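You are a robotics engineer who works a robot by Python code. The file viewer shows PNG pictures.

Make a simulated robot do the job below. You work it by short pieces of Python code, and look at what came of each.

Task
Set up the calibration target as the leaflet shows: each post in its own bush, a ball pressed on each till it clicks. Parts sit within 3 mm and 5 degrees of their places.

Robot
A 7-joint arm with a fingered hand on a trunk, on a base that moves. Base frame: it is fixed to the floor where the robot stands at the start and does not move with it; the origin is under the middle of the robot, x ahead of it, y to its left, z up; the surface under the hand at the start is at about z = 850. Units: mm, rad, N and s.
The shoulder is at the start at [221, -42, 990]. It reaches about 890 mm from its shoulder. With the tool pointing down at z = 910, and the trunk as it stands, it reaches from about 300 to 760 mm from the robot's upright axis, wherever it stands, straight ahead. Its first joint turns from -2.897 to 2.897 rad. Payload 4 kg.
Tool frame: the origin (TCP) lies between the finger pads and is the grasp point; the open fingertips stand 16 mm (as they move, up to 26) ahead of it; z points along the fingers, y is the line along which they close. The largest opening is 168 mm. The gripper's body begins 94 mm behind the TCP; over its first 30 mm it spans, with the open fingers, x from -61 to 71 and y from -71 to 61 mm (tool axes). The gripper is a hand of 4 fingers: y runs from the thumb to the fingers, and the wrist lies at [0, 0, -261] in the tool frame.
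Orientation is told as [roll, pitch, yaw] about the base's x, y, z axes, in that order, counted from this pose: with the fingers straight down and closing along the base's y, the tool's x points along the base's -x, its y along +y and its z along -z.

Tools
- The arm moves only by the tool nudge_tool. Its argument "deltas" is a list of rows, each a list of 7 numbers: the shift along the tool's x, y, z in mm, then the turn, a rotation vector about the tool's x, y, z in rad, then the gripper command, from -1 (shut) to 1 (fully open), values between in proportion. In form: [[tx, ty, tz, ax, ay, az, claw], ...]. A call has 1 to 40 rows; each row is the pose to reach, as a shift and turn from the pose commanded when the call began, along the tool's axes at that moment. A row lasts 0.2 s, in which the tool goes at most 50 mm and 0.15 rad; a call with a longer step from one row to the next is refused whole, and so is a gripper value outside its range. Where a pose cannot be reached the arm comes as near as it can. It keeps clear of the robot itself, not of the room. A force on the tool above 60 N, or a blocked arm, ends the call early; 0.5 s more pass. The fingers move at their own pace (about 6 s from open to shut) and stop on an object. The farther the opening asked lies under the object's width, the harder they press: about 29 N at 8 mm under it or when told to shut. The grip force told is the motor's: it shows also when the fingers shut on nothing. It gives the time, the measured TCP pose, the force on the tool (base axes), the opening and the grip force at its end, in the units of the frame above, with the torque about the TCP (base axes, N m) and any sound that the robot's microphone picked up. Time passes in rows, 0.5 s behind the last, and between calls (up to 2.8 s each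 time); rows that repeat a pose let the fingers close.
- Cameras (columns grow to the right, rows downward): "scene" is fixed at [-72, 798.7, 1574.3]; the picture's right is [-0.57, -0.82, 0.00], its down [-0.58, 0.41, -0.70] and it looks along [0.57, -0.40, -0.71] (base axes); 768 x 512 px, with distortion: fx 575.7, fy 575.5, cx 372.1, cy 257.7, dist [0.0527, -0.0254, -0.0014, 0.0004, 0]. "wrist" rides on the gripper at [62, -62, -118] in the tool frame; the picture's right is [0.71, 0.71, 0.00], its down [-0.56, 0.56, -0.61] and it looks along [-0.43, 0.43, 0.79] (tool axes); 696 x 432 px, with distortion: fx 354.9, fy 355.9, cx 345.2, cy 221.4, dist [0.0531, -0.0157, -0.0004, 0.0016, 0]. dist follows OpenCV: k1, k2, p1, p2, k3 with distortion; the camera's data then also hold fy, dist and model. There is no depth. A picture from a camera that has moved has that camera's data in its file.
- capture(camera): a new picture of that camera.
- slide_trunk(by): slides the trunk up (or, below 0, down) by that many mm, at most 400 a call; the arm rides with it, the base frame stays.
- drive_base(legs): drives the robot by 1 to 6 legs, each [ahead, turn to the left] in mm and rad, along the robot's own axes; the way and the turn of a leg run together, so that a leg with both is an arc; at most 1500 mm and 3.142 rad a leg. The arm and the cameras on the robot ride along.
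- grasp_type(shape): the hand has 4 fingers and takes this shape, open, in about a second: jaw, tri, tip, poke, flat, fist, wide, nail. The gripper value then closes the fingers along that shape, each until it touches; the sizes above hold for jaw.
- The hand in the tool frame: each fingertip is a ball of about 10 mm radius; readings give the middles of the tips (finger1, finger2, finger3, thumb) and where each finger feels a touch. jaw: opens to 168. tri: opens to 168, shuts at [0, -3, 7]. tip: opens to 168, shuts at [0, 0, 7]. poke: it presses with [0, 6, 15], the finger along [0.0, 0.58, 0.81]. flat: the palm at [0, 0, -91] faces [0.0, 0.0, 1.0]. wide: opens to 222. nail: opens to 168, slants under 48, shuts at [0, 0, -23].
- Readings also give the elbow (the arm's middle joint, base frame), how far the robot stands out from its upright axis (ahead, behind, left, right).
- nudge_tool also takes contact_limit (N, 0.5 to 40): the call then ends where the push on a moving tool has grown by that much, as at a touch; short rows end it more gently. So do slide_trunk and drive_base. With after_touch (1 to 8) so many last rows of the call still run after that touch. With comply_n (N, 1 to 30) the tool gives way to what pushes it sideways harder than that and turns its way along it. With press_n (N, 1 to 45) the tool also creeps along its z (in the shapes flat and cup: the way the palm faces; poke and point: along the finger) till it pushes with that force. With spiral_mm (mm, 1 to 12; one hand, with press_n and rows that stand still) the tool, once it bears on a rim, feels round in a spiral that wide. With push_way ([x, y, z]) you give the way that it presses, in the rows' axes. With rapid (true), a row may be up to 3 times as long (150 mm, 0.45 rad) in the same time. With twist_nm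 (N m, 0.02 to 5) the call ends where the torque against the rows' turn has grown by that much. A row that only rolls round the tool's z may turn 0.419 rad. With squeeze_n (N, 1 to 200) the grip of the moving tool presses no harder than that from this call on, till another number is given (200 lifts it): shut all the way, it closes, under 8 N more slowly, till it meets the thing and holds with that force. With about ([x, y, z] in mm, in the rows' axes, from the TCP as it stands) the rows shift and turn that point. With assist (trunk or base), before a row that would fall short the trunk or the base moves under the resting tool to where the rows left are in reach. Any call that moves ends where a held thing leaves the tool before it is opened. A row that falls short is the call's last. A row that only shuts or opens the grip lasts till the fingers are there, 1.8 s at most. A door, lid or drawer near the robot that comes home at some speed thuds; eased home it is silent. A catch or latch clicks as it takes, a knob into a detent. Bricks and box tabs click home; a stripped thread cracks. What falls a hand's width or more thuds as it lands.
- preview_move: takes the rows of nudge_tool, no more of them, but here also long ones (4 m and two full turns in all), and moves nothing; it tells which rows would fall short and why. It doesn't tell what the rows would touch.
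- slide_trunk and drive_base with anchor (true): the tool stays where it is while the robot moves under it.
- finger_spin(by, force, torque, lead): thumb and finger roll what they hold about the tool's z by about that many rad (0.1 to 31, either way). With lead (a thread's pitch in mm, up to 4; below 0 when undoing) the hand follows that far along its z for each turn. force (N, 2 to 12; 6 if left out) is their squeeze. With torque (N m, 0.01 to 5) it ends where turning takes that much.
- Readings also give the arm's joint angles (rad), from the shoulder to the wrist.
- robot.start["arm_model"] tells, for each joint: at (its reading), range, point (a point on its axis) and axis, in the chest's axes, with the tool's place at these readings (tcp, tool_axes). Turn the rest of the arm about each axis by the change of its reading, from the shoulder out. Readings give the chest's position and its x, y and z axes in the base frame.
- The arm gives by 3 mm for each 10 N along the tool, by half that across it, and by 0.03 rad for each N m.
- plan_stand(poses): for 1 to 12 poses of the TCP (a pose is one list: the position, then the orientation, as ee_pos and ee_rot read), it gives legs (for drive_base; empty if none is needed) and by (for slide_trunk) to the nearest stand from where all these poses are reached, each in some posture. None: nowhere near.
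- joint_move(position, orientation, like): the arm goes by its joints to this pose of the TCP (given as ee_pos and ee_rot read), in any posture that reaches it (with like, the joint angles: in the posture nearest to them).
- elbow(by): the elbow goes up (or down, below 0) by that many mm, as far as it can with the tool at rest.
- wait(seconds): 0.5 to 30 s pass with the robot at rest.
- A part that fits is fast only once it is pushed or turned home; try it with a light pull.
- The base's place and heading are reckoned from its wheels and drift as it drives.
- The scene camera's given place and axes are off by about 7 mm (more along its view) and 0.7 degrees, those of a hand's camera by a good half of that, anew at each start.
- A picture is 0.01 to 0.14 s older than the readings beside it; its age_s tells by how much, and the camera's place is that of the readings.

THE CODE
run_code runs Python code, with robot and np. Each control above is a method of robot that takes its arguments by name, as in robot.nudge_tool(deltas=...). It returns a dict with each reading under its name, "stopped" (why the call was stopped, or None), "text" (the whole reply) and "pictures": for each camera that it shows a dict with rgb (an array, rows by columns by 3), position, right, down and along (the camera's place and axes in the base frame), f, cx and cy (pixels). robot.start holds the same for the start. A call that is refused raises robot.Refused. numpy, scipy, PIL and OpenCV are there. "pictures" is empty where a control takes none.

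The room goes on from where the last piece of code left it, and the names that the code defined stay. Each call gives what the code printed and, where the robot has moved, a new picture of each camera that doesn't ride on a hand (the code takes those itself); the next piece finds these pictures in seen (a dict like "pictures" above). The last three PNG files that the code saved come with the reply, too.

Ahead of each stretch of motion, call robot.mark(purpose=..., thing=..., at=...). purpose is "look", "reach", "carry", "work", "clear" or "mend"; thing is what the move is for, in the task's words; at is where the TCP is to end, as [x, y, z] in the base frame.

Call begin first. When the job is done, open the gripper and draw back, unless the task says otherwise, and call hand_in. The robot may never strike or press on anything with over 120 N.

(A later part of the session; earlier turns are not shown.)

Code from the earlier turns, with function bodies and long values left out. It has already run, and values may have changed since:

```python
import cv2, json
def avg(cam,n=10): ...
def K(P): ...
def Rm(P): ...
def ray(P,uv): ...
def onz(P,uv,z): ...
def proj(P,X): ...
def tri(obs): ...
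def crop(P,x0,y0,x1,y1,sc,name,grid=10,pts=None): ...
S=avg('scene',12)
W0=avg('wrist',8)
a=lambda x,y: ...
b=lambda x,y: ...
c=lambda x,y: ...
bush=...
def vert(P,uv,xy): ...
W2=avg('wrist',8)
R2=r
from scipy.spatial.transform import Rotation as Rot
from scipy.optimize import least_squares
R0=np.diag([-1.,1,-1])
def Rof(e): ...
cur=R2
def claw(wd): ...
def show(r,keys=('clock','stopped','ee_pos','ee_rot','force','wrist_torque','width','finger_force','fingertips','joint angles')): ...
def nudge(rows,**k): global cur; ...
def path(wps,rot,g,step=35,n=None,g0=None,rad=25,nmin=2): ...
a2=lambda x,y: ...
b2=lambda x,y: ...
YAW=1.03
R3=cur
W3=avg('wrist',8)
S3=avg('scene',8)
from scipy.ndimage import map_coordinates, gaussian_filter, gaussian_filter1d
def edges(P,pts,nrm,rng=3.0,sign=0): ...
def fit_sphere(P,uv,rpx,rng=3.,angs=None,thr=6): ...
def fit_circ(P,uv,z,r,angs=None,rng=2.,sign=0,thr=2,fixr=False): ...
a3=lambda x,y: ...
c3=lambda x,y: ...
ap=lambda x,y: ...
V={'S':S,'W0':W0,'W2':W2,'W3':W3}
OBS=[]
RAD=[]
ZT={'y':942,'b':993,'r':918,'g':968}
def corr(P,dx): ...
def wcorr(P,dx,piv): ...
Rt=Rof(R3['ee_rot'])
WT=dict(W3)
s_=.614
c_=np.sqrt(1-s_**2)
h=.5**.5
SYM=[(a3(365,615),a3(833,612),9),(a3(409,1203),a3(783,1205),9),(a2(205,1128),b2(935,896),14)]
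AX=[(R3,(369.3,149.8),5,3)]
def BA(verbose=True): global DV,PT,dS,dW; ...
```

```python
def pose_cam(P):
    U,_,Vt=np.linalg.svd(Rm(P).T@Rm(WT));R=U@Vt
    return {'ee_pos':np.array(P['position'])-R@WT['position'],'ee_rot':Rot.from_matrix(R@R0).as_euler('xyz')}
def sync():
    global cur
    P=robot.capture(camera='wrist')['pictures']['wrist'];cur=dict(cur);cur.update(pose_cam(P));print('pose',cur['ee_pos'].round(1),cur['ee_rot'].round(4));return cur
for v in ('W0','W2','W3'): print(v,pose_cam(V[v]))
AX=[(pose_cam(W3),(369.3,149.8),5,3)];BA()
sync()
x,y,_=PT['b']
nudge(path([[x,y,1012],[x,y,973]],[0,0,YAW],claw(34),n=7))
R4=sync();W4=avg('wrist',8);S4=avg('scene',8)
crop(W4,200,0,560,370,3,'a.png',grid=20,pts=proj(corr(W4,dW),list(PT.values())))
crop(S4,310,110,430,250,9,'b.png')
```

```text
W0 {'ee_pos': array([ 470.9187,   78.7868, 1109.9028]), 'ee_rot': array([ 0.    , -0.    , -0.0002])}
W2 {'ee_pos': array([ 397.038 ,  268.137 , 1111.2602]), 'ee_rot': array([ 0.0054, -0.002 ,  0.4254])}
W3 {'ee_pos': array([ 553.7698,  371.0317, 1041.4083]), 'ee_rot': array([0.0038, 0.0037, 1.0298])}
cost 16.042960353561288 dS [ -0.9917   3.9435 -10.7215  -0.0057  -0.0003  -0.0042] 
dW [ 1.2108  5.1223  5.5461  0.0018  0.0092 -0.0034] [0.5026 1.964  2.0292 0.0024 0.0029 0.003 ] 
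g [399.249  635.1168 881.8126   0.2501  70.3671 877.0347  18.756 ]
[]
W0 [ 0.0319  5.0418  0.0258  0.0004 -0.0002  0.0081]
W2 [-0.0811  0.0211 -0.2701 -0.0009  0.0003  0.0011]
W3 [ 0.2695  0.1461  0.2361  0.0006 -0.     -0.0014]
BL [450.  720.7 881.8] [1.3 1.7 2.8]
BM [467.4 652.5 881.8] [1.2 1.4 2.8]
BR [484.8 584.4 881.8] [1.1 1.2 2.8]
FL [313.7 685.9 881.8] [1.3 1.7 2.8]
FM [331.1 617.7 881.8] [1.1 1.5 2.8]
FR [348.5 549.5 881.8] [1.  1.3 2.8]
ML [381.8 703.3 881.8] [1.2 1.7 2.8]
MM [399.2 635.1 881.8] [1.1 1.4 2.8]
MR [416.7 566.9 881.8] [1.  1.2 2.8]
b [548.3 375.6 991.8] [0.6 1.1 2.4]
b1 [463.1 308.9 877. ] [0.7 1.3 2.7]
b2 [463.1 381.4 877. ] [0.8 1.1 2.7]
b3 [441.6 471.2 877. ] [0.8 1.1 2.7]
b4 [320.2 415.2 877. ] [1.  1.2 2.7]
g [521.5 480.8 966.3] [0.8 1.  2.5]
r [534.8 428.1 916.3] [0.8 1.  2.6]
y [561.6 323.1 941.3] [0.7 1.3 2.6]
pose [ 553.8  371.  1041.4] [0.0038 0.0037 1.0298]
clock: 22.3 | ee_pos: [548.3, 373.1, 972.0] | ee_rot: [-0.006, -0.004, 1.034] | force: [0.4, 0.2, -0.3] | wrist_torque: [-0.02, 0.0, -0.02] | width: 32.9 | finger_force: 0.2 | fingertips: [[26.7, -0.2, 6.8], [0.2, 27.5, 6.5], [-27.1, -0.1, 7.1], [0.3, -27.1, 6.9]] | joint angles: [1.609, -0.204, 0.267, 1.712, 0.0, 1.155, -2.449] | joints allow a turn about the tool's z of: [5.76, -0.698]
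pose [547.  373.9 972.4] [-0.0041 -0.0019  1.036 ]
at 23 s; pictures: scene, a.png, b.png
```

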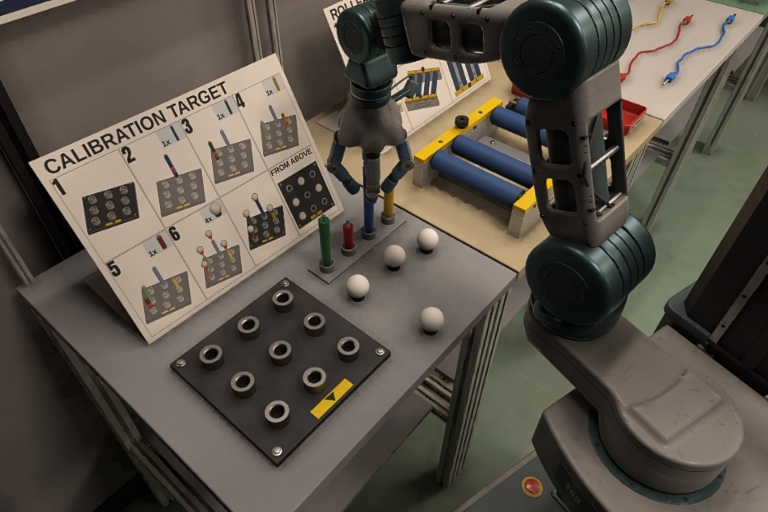

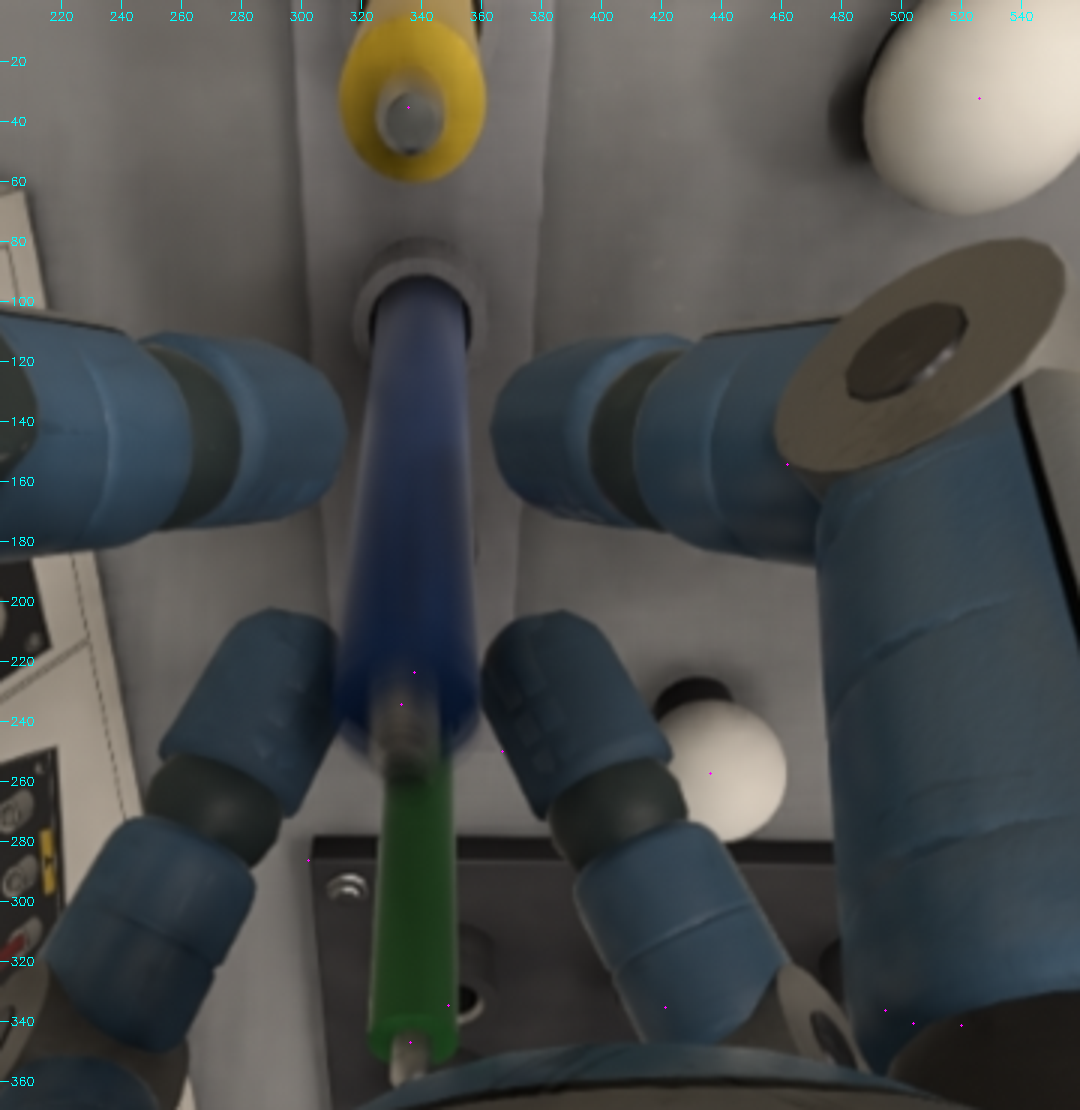

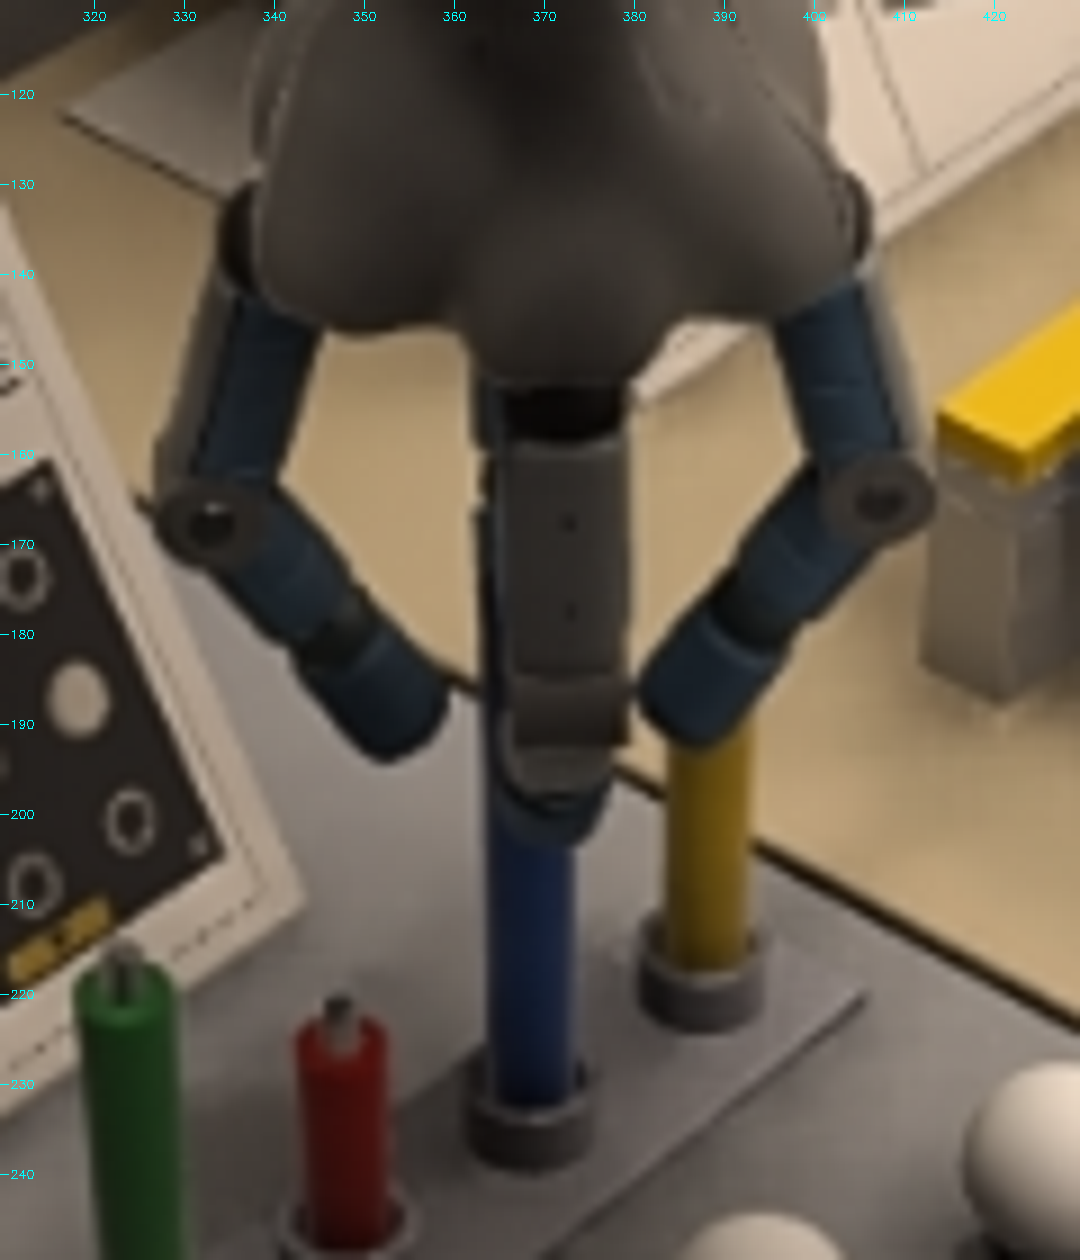

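```python
import inspect
a4=lambda x,y:(200+x/3-.5,y/3-.5)
V['W4']=W4
for v,k,uv,rp in [('W4','b3',a4(712,770),24),('W4','b1',a4(979,96),40)]:
    u,al,n,e=fit_sphere(V[v],uv,rp,angs=(np.arange(-160,80,5) if k=='b3' else np.arange(10,215,4)));print(v,k,np.round(u-uv,1),round(al*np.linalg.norm(onz(V[v],u,878)-V[v]['position']),2),n,round(e,2));OBS.append((v,k,u,.4));RAD.append((v,k,al))
for v,k,uv in [('W4','y',a4(412,102)),('W4','b',a4(408,704)),('W4','g',a4(412,1038))]:
    u,r_,n,e=fit_circ(corr(V[v],dW),uv,PT[k][2],9,rng=2,angs=[(-20,60),(120,200)]);print(v,k,np.round(u-uv,1),round(r_,2),n,round(e,2));OBS.append((v,k,u,.5))
OBS.append(('W4','pc',np.array(a4(311,857)),.5))
SYM.append((a4(347,435),a4(491,432),9))
AX=[('W3',(369.3,149.8)),('W4',(369.85,110+692/9-.5))]
EXTRA=[]
def BA(verbose=True):
    global dS,dW,PT,DV,CAM,G
    names=sorted({o[1] for o in OBS});wv=[v for v in V if v[0]=='W']
    X0=[]
    for k in names:
        ob=[(V[o[0]],o[2]) for o in OBS if o[1]==k]
        X0.append(PT[k] if k in PT else tri(ob)[0])
    x0=np.r_[dS,dW,np.zeros(6*len(wv)),[400,635,881,.25,70,877,19,5],np.ravel(X0)];o1=12+6*len(wv)
    PC={v:pose_cam(V[v]) for v in wv}
    def f(x,full=False):
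        res=[x[:3]/7,x[3:6]/.012,x[6:9]/3.5,x[9:12]/.006];C={'S':corr(S,x[:6])};D={}
        for i,v in enumerate(wv):
            d=D[v]=x[12+6*i:18+6*i];C[v]=wcorr(corr(V[v],x[6:12]),d,PC[v]['ee_pos'])
            res.append(d/(np.array([4,4,.7,.002,.002,.01]) if v=='W0' else np.array([.6,.6,.6,.0018,.0018,.0018])))
        g=x[o1:o1+8];X=dict(zip(names,x[o1+8:].reshape(-1,3)));E=[]
        for v in C:
            ob=[o for o in OBS if o[0]==v]
            if not ob: continue
            e=proj(C[v],[X[o[1]] for o in ob])-np.array([o[2] for o in ob]);res.append((e/np.array([o[3] for o in ob])[:,None]).ravel());E+=[(v,o[1],np.round(q,1).tolist()) for o,q in zip(ob,e) if np.abs(q).max()>2*o[3]]
        u=np.array([np.cos(g[3]),np.sin(g[3]),0]);w=np.array([-u[1],u[0],0])
        for k in bush: res.append((X[k]-g[:3]-g[4]*(u*{'B':1,'M':0,'F':-1}[k[0]]+w*{'L':1,'M':0,'R':-1}[k[1]]))/.1)
        res.append([(X[k][2]-g[5])/.1 for k in('b1','b2','b3','b4')])
        res.append([(X[k][2]-X['L1'][2])/.1 for k in('L2','L3','L4')]+[(X['rc'][2]-X['rc2'][2])/.1])
        res.append([(np.arcsin(g[6]/np.linalg.norm(X[k]-C[v]['position']))-al)*355/.25 for v,k,al in RAD if v!='S'])
        T=corr(WT,x[6:12])
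        for p,q,z in SYM:
            m=onz(T,(np.array(p)+q)/2,z);res.append([(m[0]+m[1])*h/.3])
        res.append([(g[7]-5)/3])
        for v,uv in AX:
            e=proj(C['S'],PC[v]['ee_pos']+D[v][:3]-[0,0,g[7]])[0]-uv;res.append(e/[.25,.7])
        for fn in EXTRA: res.append(fn(X,C,T,g,PC,D))
        return (X,g,E,C) if full else np.concatenate(res)
    s=least_squares(f,x0,loss='soft_l1',f_scale=2,x_scale='jac',max_nfev=40)
    P_,G,E,CAM=f(s.x,True);PT.update(P_);dS=s.x[:6];dW=s.x[6:12];DV={v:s.x[12+6*i:18+6*i] for i,v in enumerate(wv)}
    sd=np.sqrt(np.diag(np.linalg.inv(s.jac.T@s.jac)))
    print('cost',s.cost,'dS',dS,'\ndW',dW,sd[6:12],'\ng',G);print(E)
    for v in DV: print(v,DV[v],(PC[v]['ee_pos']+DV[v][:3]).round(1))
    for i,k in enumerate(names):
        if k[0] not in 'Lp' and k not in('BL','BR','FM','FR','MM','rc2'): print(k,PT[k].round(1),sd[o1+8+3*i:o1+11+3*i].round(1))
BA()
```

```text
W4 b3 [-0.4  0.5] 19.23 43 0.09
W4 b1 [ 1.7 -0.9] 19.18 47 0.13
W4 y [0.2 0.2] 9.04 30 0.0
W4 b [-0.5  1.5] 9.19 32 0.11
W4 g [0.5 1.4] 8.95 34 0.05
cost 21.90781174071222 dS [-0.9545  3.1508 -6.5887 -0.0054 -0.0008 -0.0045] 
dW [ 1.2407  6.3702  6.835   0.0008  0.009  -0.0041] [0.4457 1.883  2.1409 0.0022 0.0027 0.0029] 
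g [399.6651 634.2757 883.4839   0.2507  69.9752 878.7351  18.7834   4.7913]
[]
W0 [-1.0359  6.8894  0.0386  0.0003 -0.0002  0.0099] [ 469.9   85.7 1109.9]
W2 [-0.2497 -0.0062 -0.5781 -0.0016  0.0002  0.0015] [ 396.8  268.1 1110.7]
W3 [ 0.1011 -0.2548  0.5559 -0.0008 -0.0005 -0.0015] [ 553.9  370.8 1042. ]
W4 [ 0.2041  0.1059 -0.0274  0.0017  0.0013  0.0001] [547.1 374.  972.6]
BM [467.5 651.6 883.5] [1.  1.3 2.9]
FL [314.5 684.7 883.5] [1.3 1.6 2.9]
ML [382.3 702.1 883.5] [1.2 1.5 2.9]
MR [417.  566.5 883.5] [0.9 1.1 2.9]
b [547.7 376.4 993.3] [0.5 0.8 2.8]
b1 [463.3 310.  878.7] [0.7 0.8 2.9]
b2 [463.3 382.1 878.7] [0.7 0.8 2.9]
b3 [442.  471.4 878.7] [0.7 0.9 2.9]
b4 [321.2 415.5 878.7] [0.9 1.  2.9]
g [521.1 480.9 967.6] [0.6 0.9 2.8]
r [534.4 428.5 918. ] [0.6 0.8 2.9]
rc [543.  295.7 856.7] [0.9 0.9 3. ]
y [561.  324.2 943. ] [0.6 0.8 2.8]
at 23 s; pictures: none, as the robot has not moved
```

```python
cur.update(ee_pos=np.array([547.1,374.0,972.6]),ee_rot=np.array([-.003,-.002,1.034]))
rows=path([[547.7,376.5,972.6]],[0,0,1.034],claw(30),n=2)
rows+=[rows[-1][:6]+[-1]]*3
nudge(rows);R5=dict(cur);sync()
W5=avg('wrist',8);S5=avg('scene',8)
crop(W5,200,0,560,370,3,'a.png',grid=20,pts=proj(corr(W5,dW),list(PT.values())))
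crop(S5,310,110,430,250,9,'b.png')
```

```text
clock: 25.1 | ee_pos: [547.4, 377.6, 971.5] | ee_rot: [-0.004, -0.004, 1.034] | force: [-1.2, 0.0, -0.1] | mean force: [-0.22, -0.02, 0.0] | wrist_torque: [0.01, 0.04, 0.0] | width: 13.7 | finger_force: 29.2 | fingertips: [[14.6, 0.6, 5.0], [0.0, 15.0, 5.6], [-15.4, 0.0, 5.9], [-0.3, -14.6, 5.9]] | touch: [[9.0, -0.2, 5.8], [-0.3, 9.0, 5.7], [-8.7, 0.2, 6.2], [0.3, -8.2, 5.9]] | joint angles: [1.604, -0.204, 0.271, 1.705, -0.002, 1.161, -2.443] | joints allow a turn about the tool's z of: [5.76, -0.698]
pose [547.8 375.8 972.6] [-0.0035 -0.0034  1.0353]
at 25 s; pictures: scene, a.png, b.png
```

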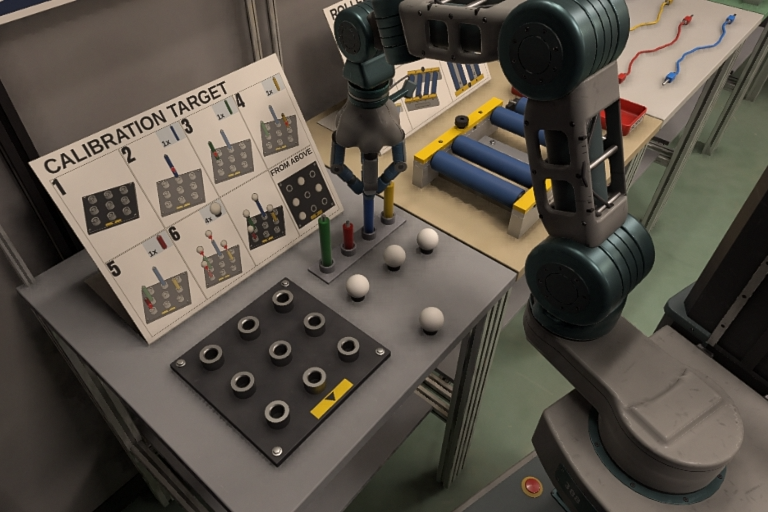

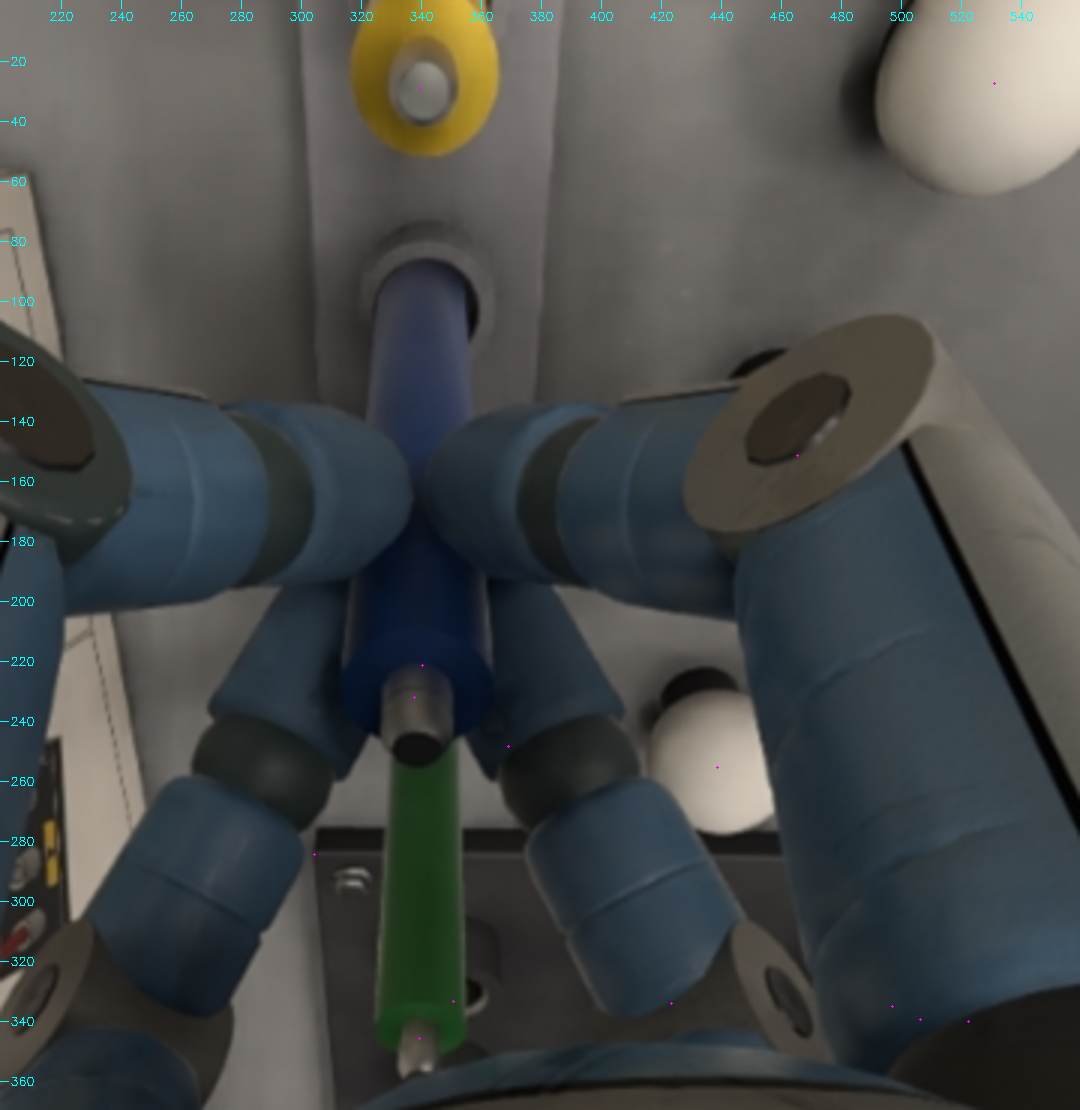

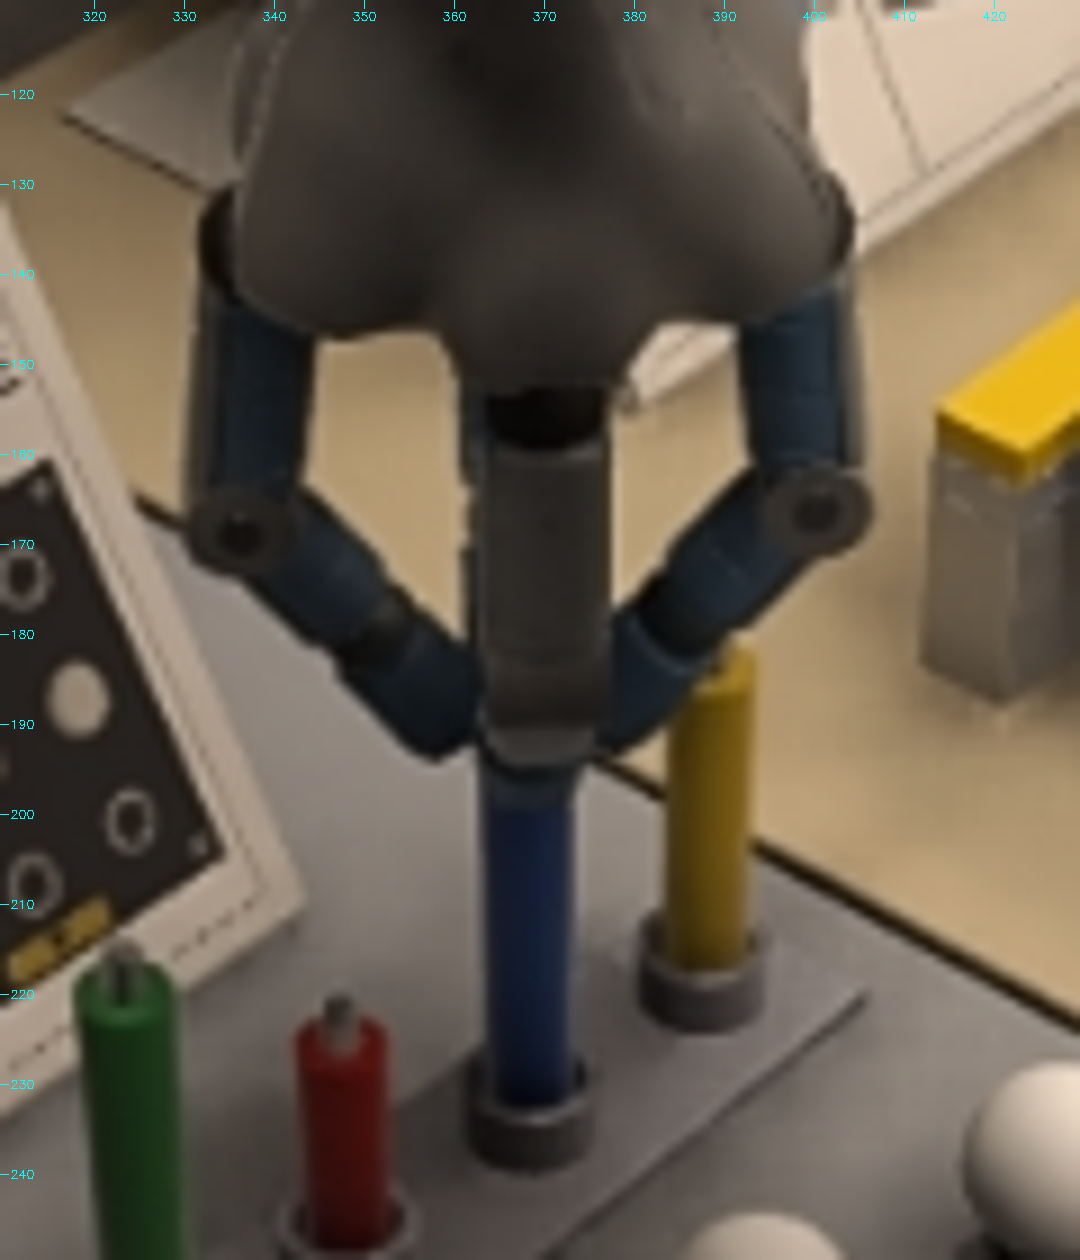

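```python
cur.update(ee_pos=np.array([547.7,376.6,972.3]),ee_rot=np.array([-.0035,-.003,1.0345]))
x,y,z=PT['BM']
robot.mark(purpose="carry",thing="blue post",at=[float(x),float(y),978])
nudge(path([[547.7,376.6,1045],[482,408,1045],[x,y,1040],[x,y,1009]],None,-1,step=38,rad=35))
R6=dict(cur);sync()
W6=avg('wrist',8);S6=avg('scene',8)
crop(W6,200,0,560,370,3,'a.png',grid=20,pts=proj(corr(W6,dW),[PT[k] for k in bush]))
crop(S6,180,170,320,350,7,'b.png')
```

```text
clock: 28.7 | ee_pos: [470.7, 652.1, 1009.2] | ee_rot: [-0.001, 0.001, 1.034] | force: [0.9, -0.3, -0.7] | wrist_torque: [0.02, -0.03, 0.0] | width: 14.5 | finger_force: 29.0 | fingertips: [[14.6, 0.6, 5.0], [0.0, 15.0, 5.6], [-15.4, 0.0, 5.9], [-0.2, -14.9, 4.8]] | touch: [[9.1, 0.2, 5.6], [-0.6, 9.2, 6.1], [-8.5, 0.1, 5.3], [-1.3, -8.5, 5.8]] | joint angles: [1.127, -0.258, 0.351, 1.459, 0.003, 1.332, -1.916] | joints allow a turn about the tool's z of: [5.061, -1.222]
pose [ 469.8  655.  1012.5] [0.0011 0.0023 1.0332]
at 29 s; pictures: scene, a.png, b.png
```

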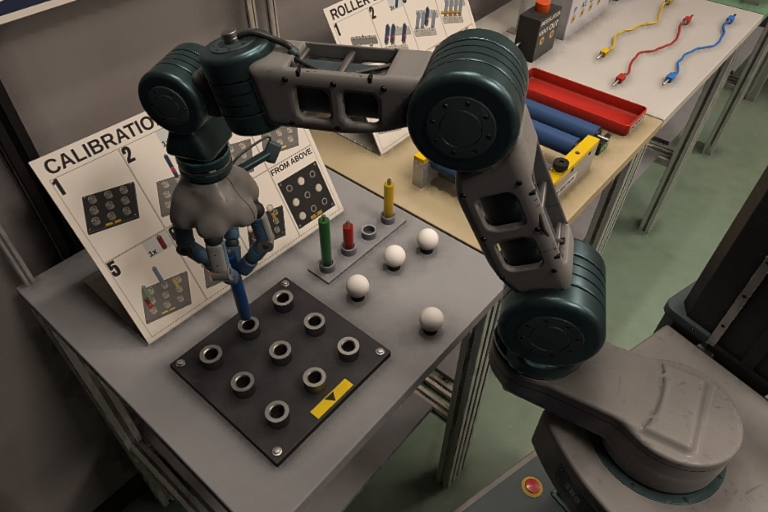

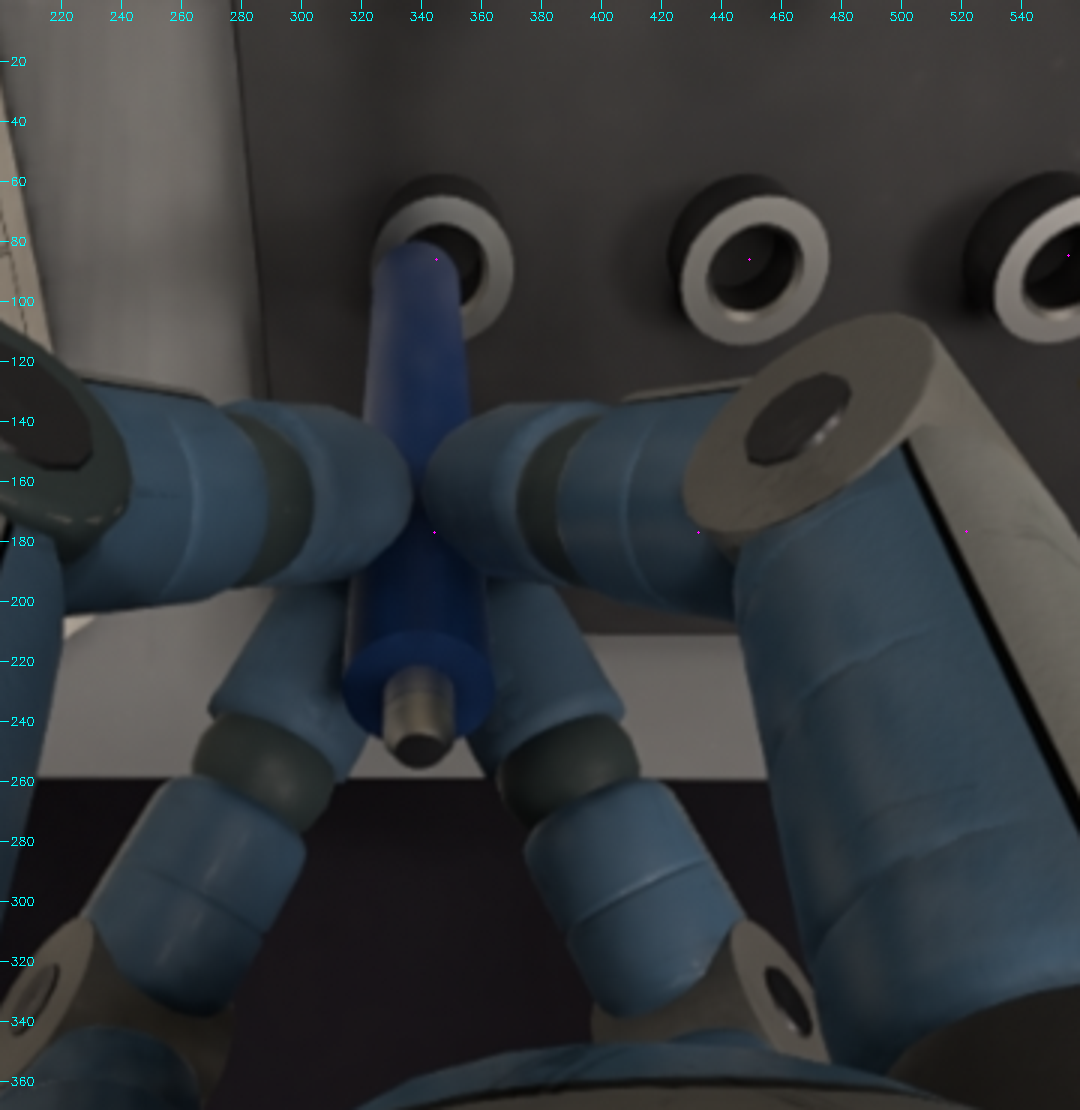

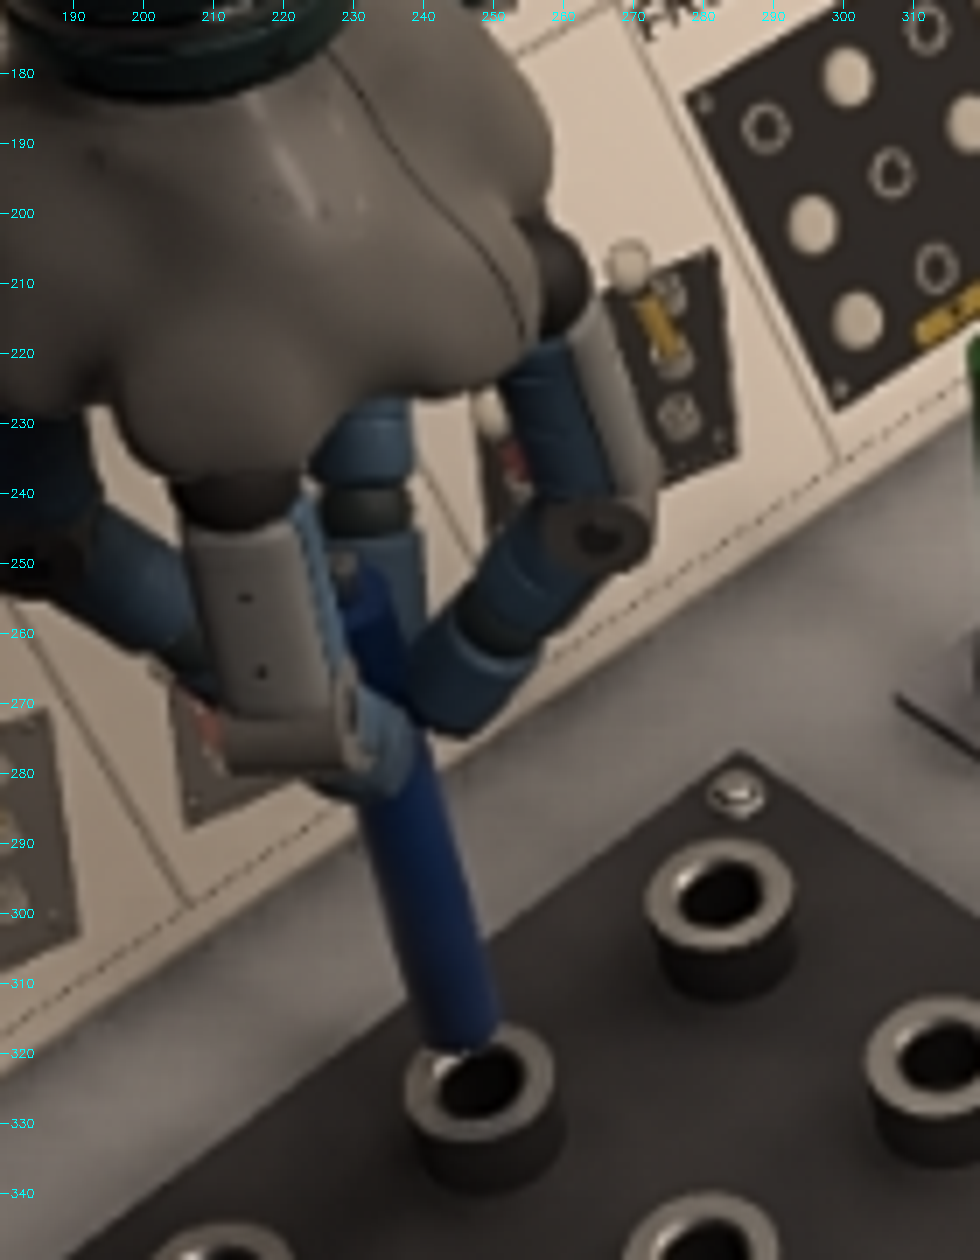

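```python
def blend(P,r):
    pc=pose_cam(P);d=np.r_[(np.array(r['ee_pos'])-pc['ee_pos'])/2,Rot.from_matrix(Rof(r['ee_rot'])@Rof(pc['ee_rot']).T).as_rotvec()/2]
    return wcorr(P,d,pc['ee_pos'])
V['W2']=blend(W2,R2);V['W3']=blend(W3,R3);V['W4']=blend(W4,{'ee_pos':[548.3,373.1,972.0],'ee_rot':[-.006,-.004,1.034]});V['W5']=blend(W5,R5);V['W6']=blend(W6,R6)
for v,k,uv,rp,an in [('W5','b3',a4(722,761),24,np.arange(60,290,5)),('W5','b1',a4(992,75),40,np.arange(10,205,4))]:
    u,al,n,e=fit_sphere(V[v],uv,rp,angs=an);print(v,k,np.round(u-uv,1),n,round(e,2));OBS.append((v,k,u,.4));RAD.append((v,k,al))
for v,k,uv in [('W5','y',a4(425,76)),('W5','g',a4(421,1029))]:
    u,r_,n,e=fit_circ(corr(V[v],dW),uv,PT[k][2],9,rng=2,angs=[(-20,60),(120,200)]);print(v,k,np.round(u-uv,1),round(r_,2),n,round(e,2));OBS.append((v,k,u,.5))
OBS.append(('W5','pc',np.array(a4(315,850)),.5))
for v,k,uv,an in [('W6','BM',a4(444,272),[(-150,60)]),('W6','MM',a4(753,272),None),('W6','FM',a4(1072,268),None)]:
    u,r_,n,e=fit_circ(corr(V[v],dW),uv,PT[k][2],16,rng=3,angs=an,sign=-1,thr=6);print(v,k,np.round(u-uv,1),round(r_,2),n,round(e,2));OBS.append((v,k,u,.2))
for P in (W5,W6):
    T=corr(WT,dW);T['rgb']=P['rgb'];u,r_,n,e=fit_circ(T,a4(418,688),-21,9,rng=2,angs=[(125,415)]);print('top',u,r_,n,e,onz(T,u,-21))
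AX.append(('W5',(310+528/9-.5,110+690/9-.5)))
def BA(verbose=True):
    global dS,dW,PT,DV,CAM,G,POSE
    names=sorted({o[1] for o in OBS});wv=[v for v in V if v[0]=='W']
    X0=[PT[k] if k in PT else tri([(V[o[0]],o[2]) for o in OBS if o[1]==k])[0] for k in names]
    x0=np.r_[dS,dW,np.ravel([DV.get(v,np.zeros(6)) for v in wv]),G,np.ravel(X0)];o1=12+6*len(wv)
    PC={v:pose_cam(V[v]) for v in wv}
    def f(x,full=False):
        res=[x[:3]/[6,6,10],x[3:6]/.012,x[6:9]/[3,3,5],x[9:12]/.006];C={'S':corr(S,x[:6])};D={}
        for i,v in enumerate(wv):
            d=D[v]=x[12+6*i:18+6*i];C[v]=wcorr(corr(V[v],x[6:12]),d,PC[v]['ee_pos'])
            res.append(d/(np.array([4,4,1,.002,.002,.01]) if v=='W0' else np.array([.8,.8,.8,.0012,.0012,.0012])))
        g=x[o1:o1+8];X=dict(zip(names,x[o1+8:].reshape(-1,3)));E=[]
        for v in C:
            ob=[o for o in OBS if o[0]==v]
            if not ob: continue
            e=proj(C[v],[X[o[1]] for o in ob])-np.array([o[2] for o in ob]);res.append((e/np.array([o[3] for o in ob])[:,None]).ravel());E+=[(v,o[1],np.round(q,1).tolist()) for o,q in zip(ob,e) if np.abs(q).max()>2*o[3]]
        u=np.array([np.cos(g[3]),np.sin(g[3]),0]);w=np.array([-u[1],u[0],0])
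        for k in bush: res.append((X[k]-g[:3]-g[4]*(u*{'B':1,'M':0,'F':-1}[k[0]]+w*{'L':1,'M':0,'R':-1}[k[1]]))/.1)
        res.append([(X[k][2]-g[5])/.1 for k in('b1','b2','b3','b4')])
        res.append([(X[k][2]-X['L1'][2])/.1 for k in('L2','L3','L4')]+[(X['rc'][2]-X['rc2'][2])/.1])
        res.append([(np.arcsin(g[6]/np.linalg.norm(X[k]-C[v]['position']))-al-.25/355)*355/.25 for v,k,al in RAD if v!='S'])
        T=corr(WT,x[6:12])
        for p,q,z in SYM:
            m=onz(T,(np.array(p)+q)/2,z);res.append([(m[0]+m[1])*h/.3])
        res.append([(g[7]-5)/3,(g[4]-70)/.15])
        for v,uv in AX:
            e=proj(C['S'],PC[v]['ee_pos']+D[v][:3]-[0,0,g[7]])[0]-uv;res.append(e/[.25,.7])
        for fn in EXTRA: res.append(fn(X,C,T,g,PC,D))
        return (X,g,E,C) if full else np.concatenate(res)
    s=least_squares(f,x0,loss='soft_l1',f_scale=2,x_scale='jac',max_nfev=30)
    P_,G,E,CAM=f(s.x,True);PT.update(P_);dS=s.x[:6];dW=s.x[6:12];DV={v:s.x[12+6*i:18+6*i] for i,v in enumerate(wv)}
    sd=np.sqrt(np.diag(np.linalg.inv(s.jac.T@s.jac)))
    print('cost',s.cost,'dS',dS,'\ndW',dW,sd[6:12],'\ng',G);print(E)
    POSE={v:pose_cam(wcorr(V[v],DV[v],PC[v]['ee_pos'])) for v in wv}
    for v in DV: print(v,DV[v],POSE[v]['ee_pos'].round(1),POSE[v]['ee_rot'])
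    for i,k in enumerate(names):
        if k[0] not in 'Lp' and k not in('BL','BR','FM','FR','MM','rc2'): print(k,PT[k].round(1),sd[o1+8+3*i:o1+11+3*i].round(1))
BA()
def sil(P,A,B,r,ts):
    ax=(B-A)/np.linalg.norm(B-A);out=[]
    for sg in(-1,1):
        C=A+np.outer(ts,ax);w=P['position']-A;w=w-(w@ax)*ax;D=np.linalg.norm(w);w/=D
        n=(r/D)*w+sg*np.sqrt(1-(r/D)**2)*np.cross(ax,w)
        p=proj(P,C+r*n);t=p[-1]-p[0];nn=np.array([t[1],-t[0]])/np.linalg.norm(t);nn*=np.sign(nn@(p[0]-proj(P,C[0])[0]))
        out.append((p,np.tile(nn,(len(p),1))))
    return np.vstack([o[0] for o in out]),np.vstack([o[1] for o in out])
def fit_post(views,A,B,Bsd=.3,rng=(5,2,1.5),bot=True):
    # A lower end centre, B point at the fingertips; views: (cam, ts)
    A=np.array(A,float);B0=np.array(B,float);B=B0.copy();z0=A[2]
    for rg in rng:
        data=[];ends=[]
        for P,ts in views:
            p,n=sil(P,A,B,9,ts);E,st=edges(P,p,n,rg*(.6 if P['f']>500 and rg>2 else 1));data.append((P,np.array([ray(P,e) for e in E[st>3]])))
        def f(x):
            A_=np.r_[x[:2],z0];B_=np.r_[x[2:4],B0[2]];ax=B_-A_;res=[(x[2:4]-B0[:2])/Bsd]
            for i,(P,Rr) in enumerate(data):
                n=np.cross(Rr,ax);n/=np.linalg.norm(n,axis=1)[:,None];res.append((np.abs(n@(A_-P['position']))-x[4+i])/.5);res.append([(x[4+i]-9)/.2])
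            return np.concatenate(res)
        s=least_squares(f,np.r_[A[:2],B[:2],[9]*len(data)],loss='cauchy');A[:2]=s.x[:2];B[:2]=s.x[2:4]
    print('post A',A.round(2),'B',B.round(2),'dB',(B-B0).round(2),'r',s.x[4:].round(2),[len(d[1]) for d in data],np.median(np.abs(s.fun)).round(2))
    return A,B
def ring(C,r,n=36): th=np.linspace(0,2*np.pi,n,endpoint=False);return np.array(C)+r*np.c_[np.cos(th),np.sin(th),0*th]
p=POSE['W6'];R=Rof(p['ee_rot']);CS=corr(S6,dS)
A,B=fit_post([(CAM['W6'],np.arange(5,55,2.)),(CS,np.arange(8,70,2.))],p['ee_pos']+R@[0,0,116],p['ee_pos']+R@[0,0,5.5])
print(A-PT['BM'])
crop(CAM['W6'],300,50,400,140,10,'a.png',pts=proj(CAM['W6'],np.vstack([ring(A,9),ring(PT['BM'],16)])))
crop(CS,220,280,280,345,14,'b.png',pts=proj(CS,np.vstack([ring(A,9),ring(PT['BM'],16)])))
```

```text
W5 b3 [-1.1  0.1] 31 0.09
W5 b1 [ 1.7 -0.7] 39 0.09
W5 y [-0.  -0.4] 8.85 30 0.02
W5 g [0.1 0.7] 8.85 42 0.09
W6 BM [-0.7  0.5] 16.07 42 0.06
W6 MM [0.5 0.6] 16.11 72 0.05
W6 FM [0.4 1.1] 16.13 65 0.07
top [338.4944 229.7154] 8.851378008121664 59 0.07382133057820894 [  0.4696  -0.4243 -21.    ]
top [339.1263 230.1297] 8.812500560631905 58 0.05407900551786948 [  0.4944  -0.1394 -21.    ]
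cost 23.355058692881492 dS [ 0.2964  4.3039 -6.7313 -0.0057 -0.0017 -0.0049] 
dW [ 1.2321  5.443   7.4121 -0.0001  0.0091 -0.0062] [0.3895 1.8081 2.1164 0.0019 0.0023 0.0024] 
g [399.112  634.2527 881.5775   0.2514  70.0759 876.4861  19.1192   5.5601]
[]
W0 [-1.1131  5.7885 -0.1872  0.     -0.0001  0.0093] [ 469.8   84.6 1109.7] [ 0.0001 -0.0002  0.0091]
W2 [-0.4787 -0.0124  0.1448 -0.      0.0001  0.001 ] [ 396.2  267.4 1109.8] [ 0.0042 -0.0019  0.4262]
W3 [ 0.5054  0.1189  0.13   -0.0007 -0.0008 -0.0014] [ 553.7  370.3 1041.5] [0.0024 0.004  1.028 ]
W4 [-0.6013  0.1212 -0.2533  0.0007  0.0008  0.0002] [547.  373.6 972.1] [-0.0042 -0.0032  1.0351]
W5 [0.1287 0.0994 0.6049 0.     0.0003 0.    ] [547.7 376.8 972.7] [-0.0035 -0.0036  1.0347]
W6 [ 0.5545 -0.5921 -0.4675 -0.0001 -0.0003  0.0003] [ 470.8  653.  1010.4] [-0.0003  0.0016  1.034 ]
BM [467.  651.7 881.6] [0.7 0.8 2.8]
FL [313.8 684.7 881.6] [0.8 0.9 2.8]
ML [381.7 702.1 881.6] [0.8 0.9 2.8]
MR [416.5 566.4 881.6] [0.7 0.8 2.8]
b [547.6 376.  991.4] [0.5 0.7 2.7]
b1 [463.4 309.4 876.5] [0.6 0.7 2.7]
b2 [463.3 381.7 876.5] [0.6 0.8 2.7]
b3 [441.8 471.1 876.5] [0.6 0.8 2.7]
b4 [320.9 414.9 876.5] [0.7 0.9 2.7]
g [520.9 480.7 965.8] [0.5 0.7 2.7]
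r [534.3 428.3 916. ] [0.6 0.7 2.7]
rc [543.2 295.2 854.5] [0.9 0.8 2.8]
y [561.  323.7 941. ] [0.5 0.7 2.7]
post A [472.84 651.74 894.39] B [ 470.8   652.81 1004.89] dB [-0.03 -0.16  0.  ] r [9.09 8.5 ] [50, 61] 0.18
[ 5.8493  0.0755 12.8166]
at 29 s; pictures: a.png, b.png
```

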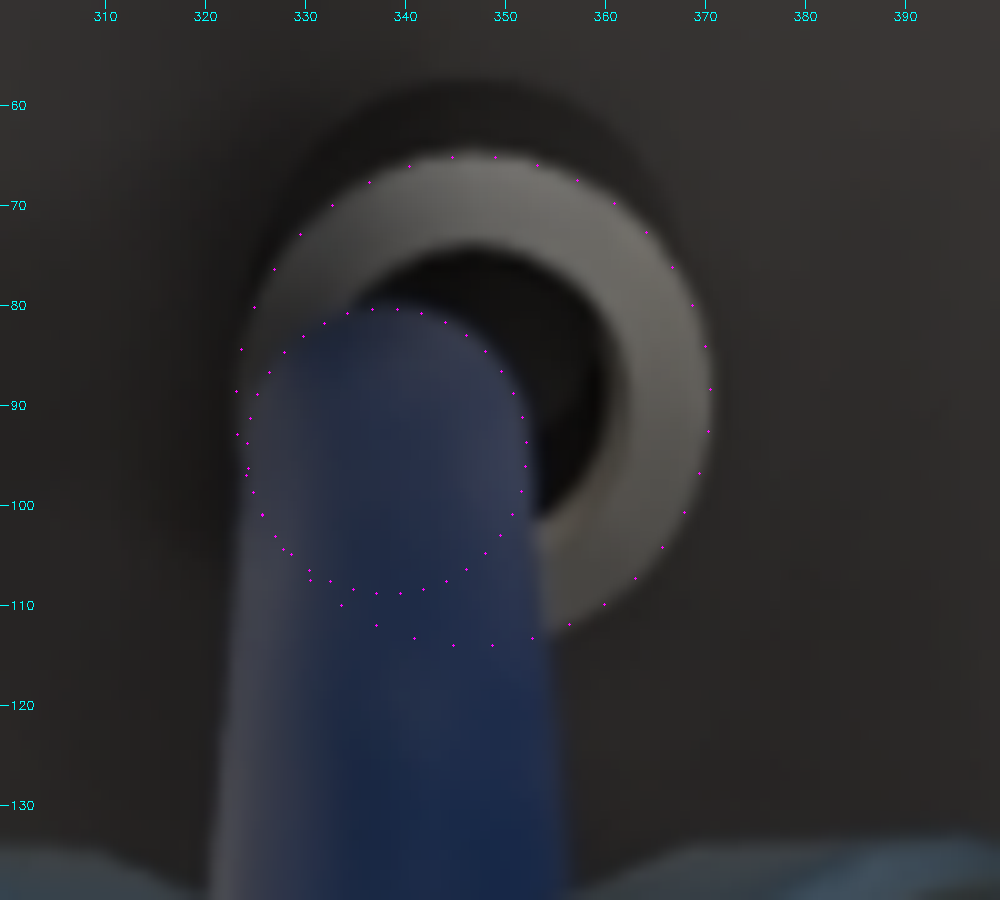

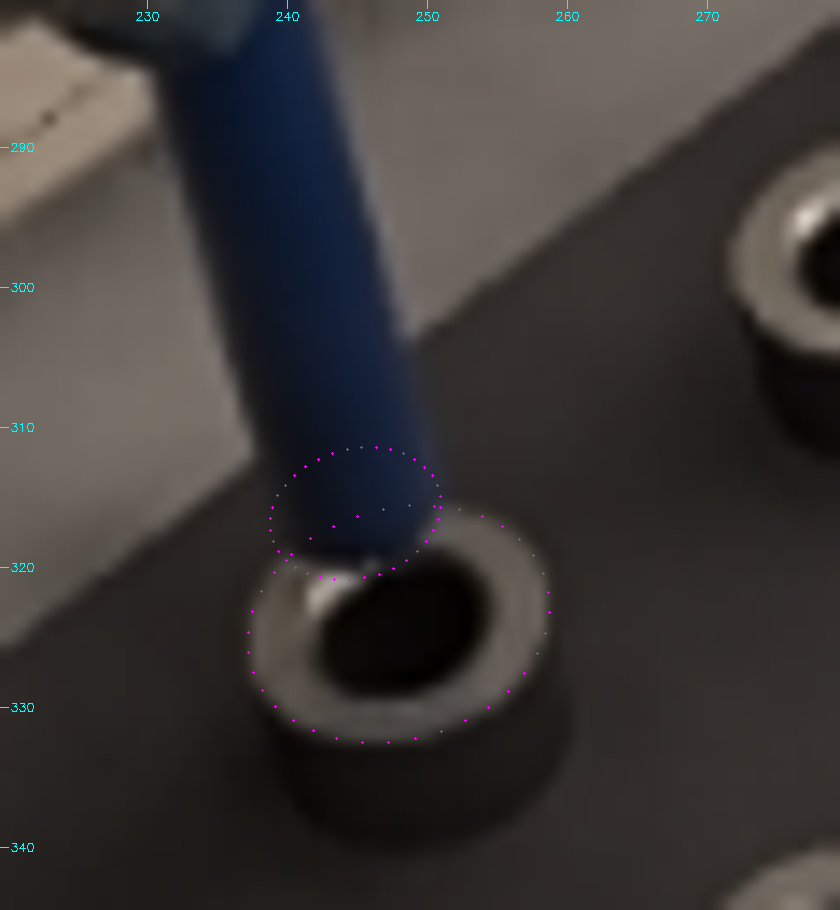

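```python
def align(p,A,B,tgt,n=3,g=-1):
    ax=(B-A)/np.linalg.norm(B-A);M=Rot.from_rotvec(np.cross(ax,[0,0,1.])).as_matrix()
    cur.update(p);pos=np.array(tgt)+M@(p['ee_pos']-A);e=Rot.from_matrix(M@Rof(p['ee_rot'])@R0).as_euler('xyz');print('goal',pos.round(1),e)
    return path([pos],e,g,n=n)
def locate(P,r,keys,balls=(),tops=()):
    # refine the hand's pose from bush rims (and balls) seen by the wrist camera
    Pb=blend(P,r);pc=pose_cam(Pb);d=np.zeros(6)
    for rg in (5,2.5,1.5):
        C=wcorr(corr(Pb,dW),d,pc['ee_pos']);data=[];sp=[]
        for k,rad in [(k,16.08) for k in keys]+[(k,8.95) for k in tops]:
            pts=proj(C,ring(PT[k],rad,60));c0=proj(C,PT[k])[0];n=pts-c0;n/=np.linalg.norm(n,axis=1)[:,None]
            E,st=edges(C,pts,n,rg,-1 if rad>10 else 0);ok=(st>5)&(E[:,0]>2)&(E[:,0]<693)
            if rad>10:
                q=np.clip((E-2.5*n).round().astype(int),0,[695,431]);col=P['rgb'][q[:,1],q[:,0]].astype(int);ok&=(col[:,2]-col[:,0]<6)
            if ok.sum()>5:data.append((k,rad,cv2.undistortPoints(E[ok][None],K(P),np.array(P['dist'])).reshape(-1,2)))
        def f(x):
            C=wcorr(corr(Pb,dW),x,pc['ee_pos']);res=[x/np.array([.9,.9,.9,.0012,.0012,.0012])*3]
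            for k,rad,nn in data:
                D=np.c_[nn,np.ones(len(nn))]@Rm(C);X=C['position']+D*((PT[k][2]-C['position'][2])/D[:,2])[:,None]
                e=(np.linalg.norm(X[:,:2]-PT[k][:2],axis=1)-rad)/.2;res.append(np.sign(e)*np.sqrt(4*np.log1p(e*e/4)))
            return np.concatenate(res)
        s=least_squares(f,d,x_scale=[1,1,1,.002,.002,.002]);d=s.x
    p=pose_cam(wcorr(Pb,d,pc['ee_pos']));print('loc',p['ee_pos'].round(1),p['ee_rot'],'d',d,[(k,len(n)) for k,_,n in data],np.median(np.abs(s.fun)).round(2))
    return p,wcorr(corr(Pb,dW),d,pc['ee_pos'])
def around(P,X,hw,sc,name,pts=None):
    u=proj(P,X)[0].round().astype(int);H_,W_=P['rgb'].shape[:2]
    crop(P,max(0,u[0]-hw),max(0,u[1]-hw),min(W_,u[0]+hw),min(H_,u[1]+hw),sc,name,pts=None if pts is None else proj(P,pts))
def look_post(k,keys,At,wts,sts):
    global Wl,Sl,pl,Cl,CS,A,B
    r=dict(cur);Wl=avg('wrist',8);Sl=avg('scene',8);pl,Cl=locate(Wl,r,keys);CS=corr(Sl,dS);R=Rof(pl['ee_rot'])
    A,B=fit_post([(Cl,wts),(CS,sts)],pl['ee_pos']+R@At,pl['ee_pos']+R@[0,0,5.5]);print('A-bush',A-PT[k],'tilt',(A-B)[:2]/(B-A)[2])
    pts=np.vstack([ring(A,9),ring(PT[k],16)]);around(Cl,A,45,10,'a.png',pts);around(CS,A,30,14,'b.png',pts)
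A=np.array([473.0,651.1,895.7]);At=R.T@(A-p['ee_pos'])
nudge(align(p,A,B,PT['BM']+[0,0,3.5]))
look_post('BM',['BM','MM','FM'],At,np.arange(5,55,2.),np.arange(8,70,2.))
```

```text
goal [467.1 651.7 999.8] [ 0.025  -0.0015  1.034 ]
clock: 29.8 | ee_pos: [466.1, 653.1, 999.7] | ee_rot: [0.026, -0.009, 1.032] | force: [-0.2, -0.4, -0.4] | wrist_torque: [0.01, 0.03, 0.04] | width: 14.6 | finger_force: 28.5 | fingertips: [[14.6, 0.6, 5.0], [0.0, 15.0, 5.6], [-15.4, 0.0, 5.9], [0.1, -15.3, 5.5]] | touch: [[9.2, -0.7, 6.5], [-0.4, 9.8, 5.6], [-8.7, 0.1, 5.4], [-0.1, -8.4, 6.0]] | joint angles: [1.173, -0.288, 0.353, 1.492, -0.103, 1.295, -1.829] | joints allow a turn about the tool's z of: [5.061, -1.222]
loc [ 467.   652.  1000.3] [ 0.0269 -0.0087  1.0334] d [ 0.3331 -0.8174  0.3514 -0.0003 -0.0001  0.0005] [('BM', 44), ('MM', 60), ('FM', 52)] 0.3
post A [466.67 653.5  885.55] B [466.95 652.13 994.78] dB [0.02 0.05 0.  ] r [9.11 8.42] [49, 62] 0.24
A-bush [-0.3184  1.8354  3.9701] tilt [-0.0025  0.0126]
at 30 s; pictures: scene, a.png, b.png
```

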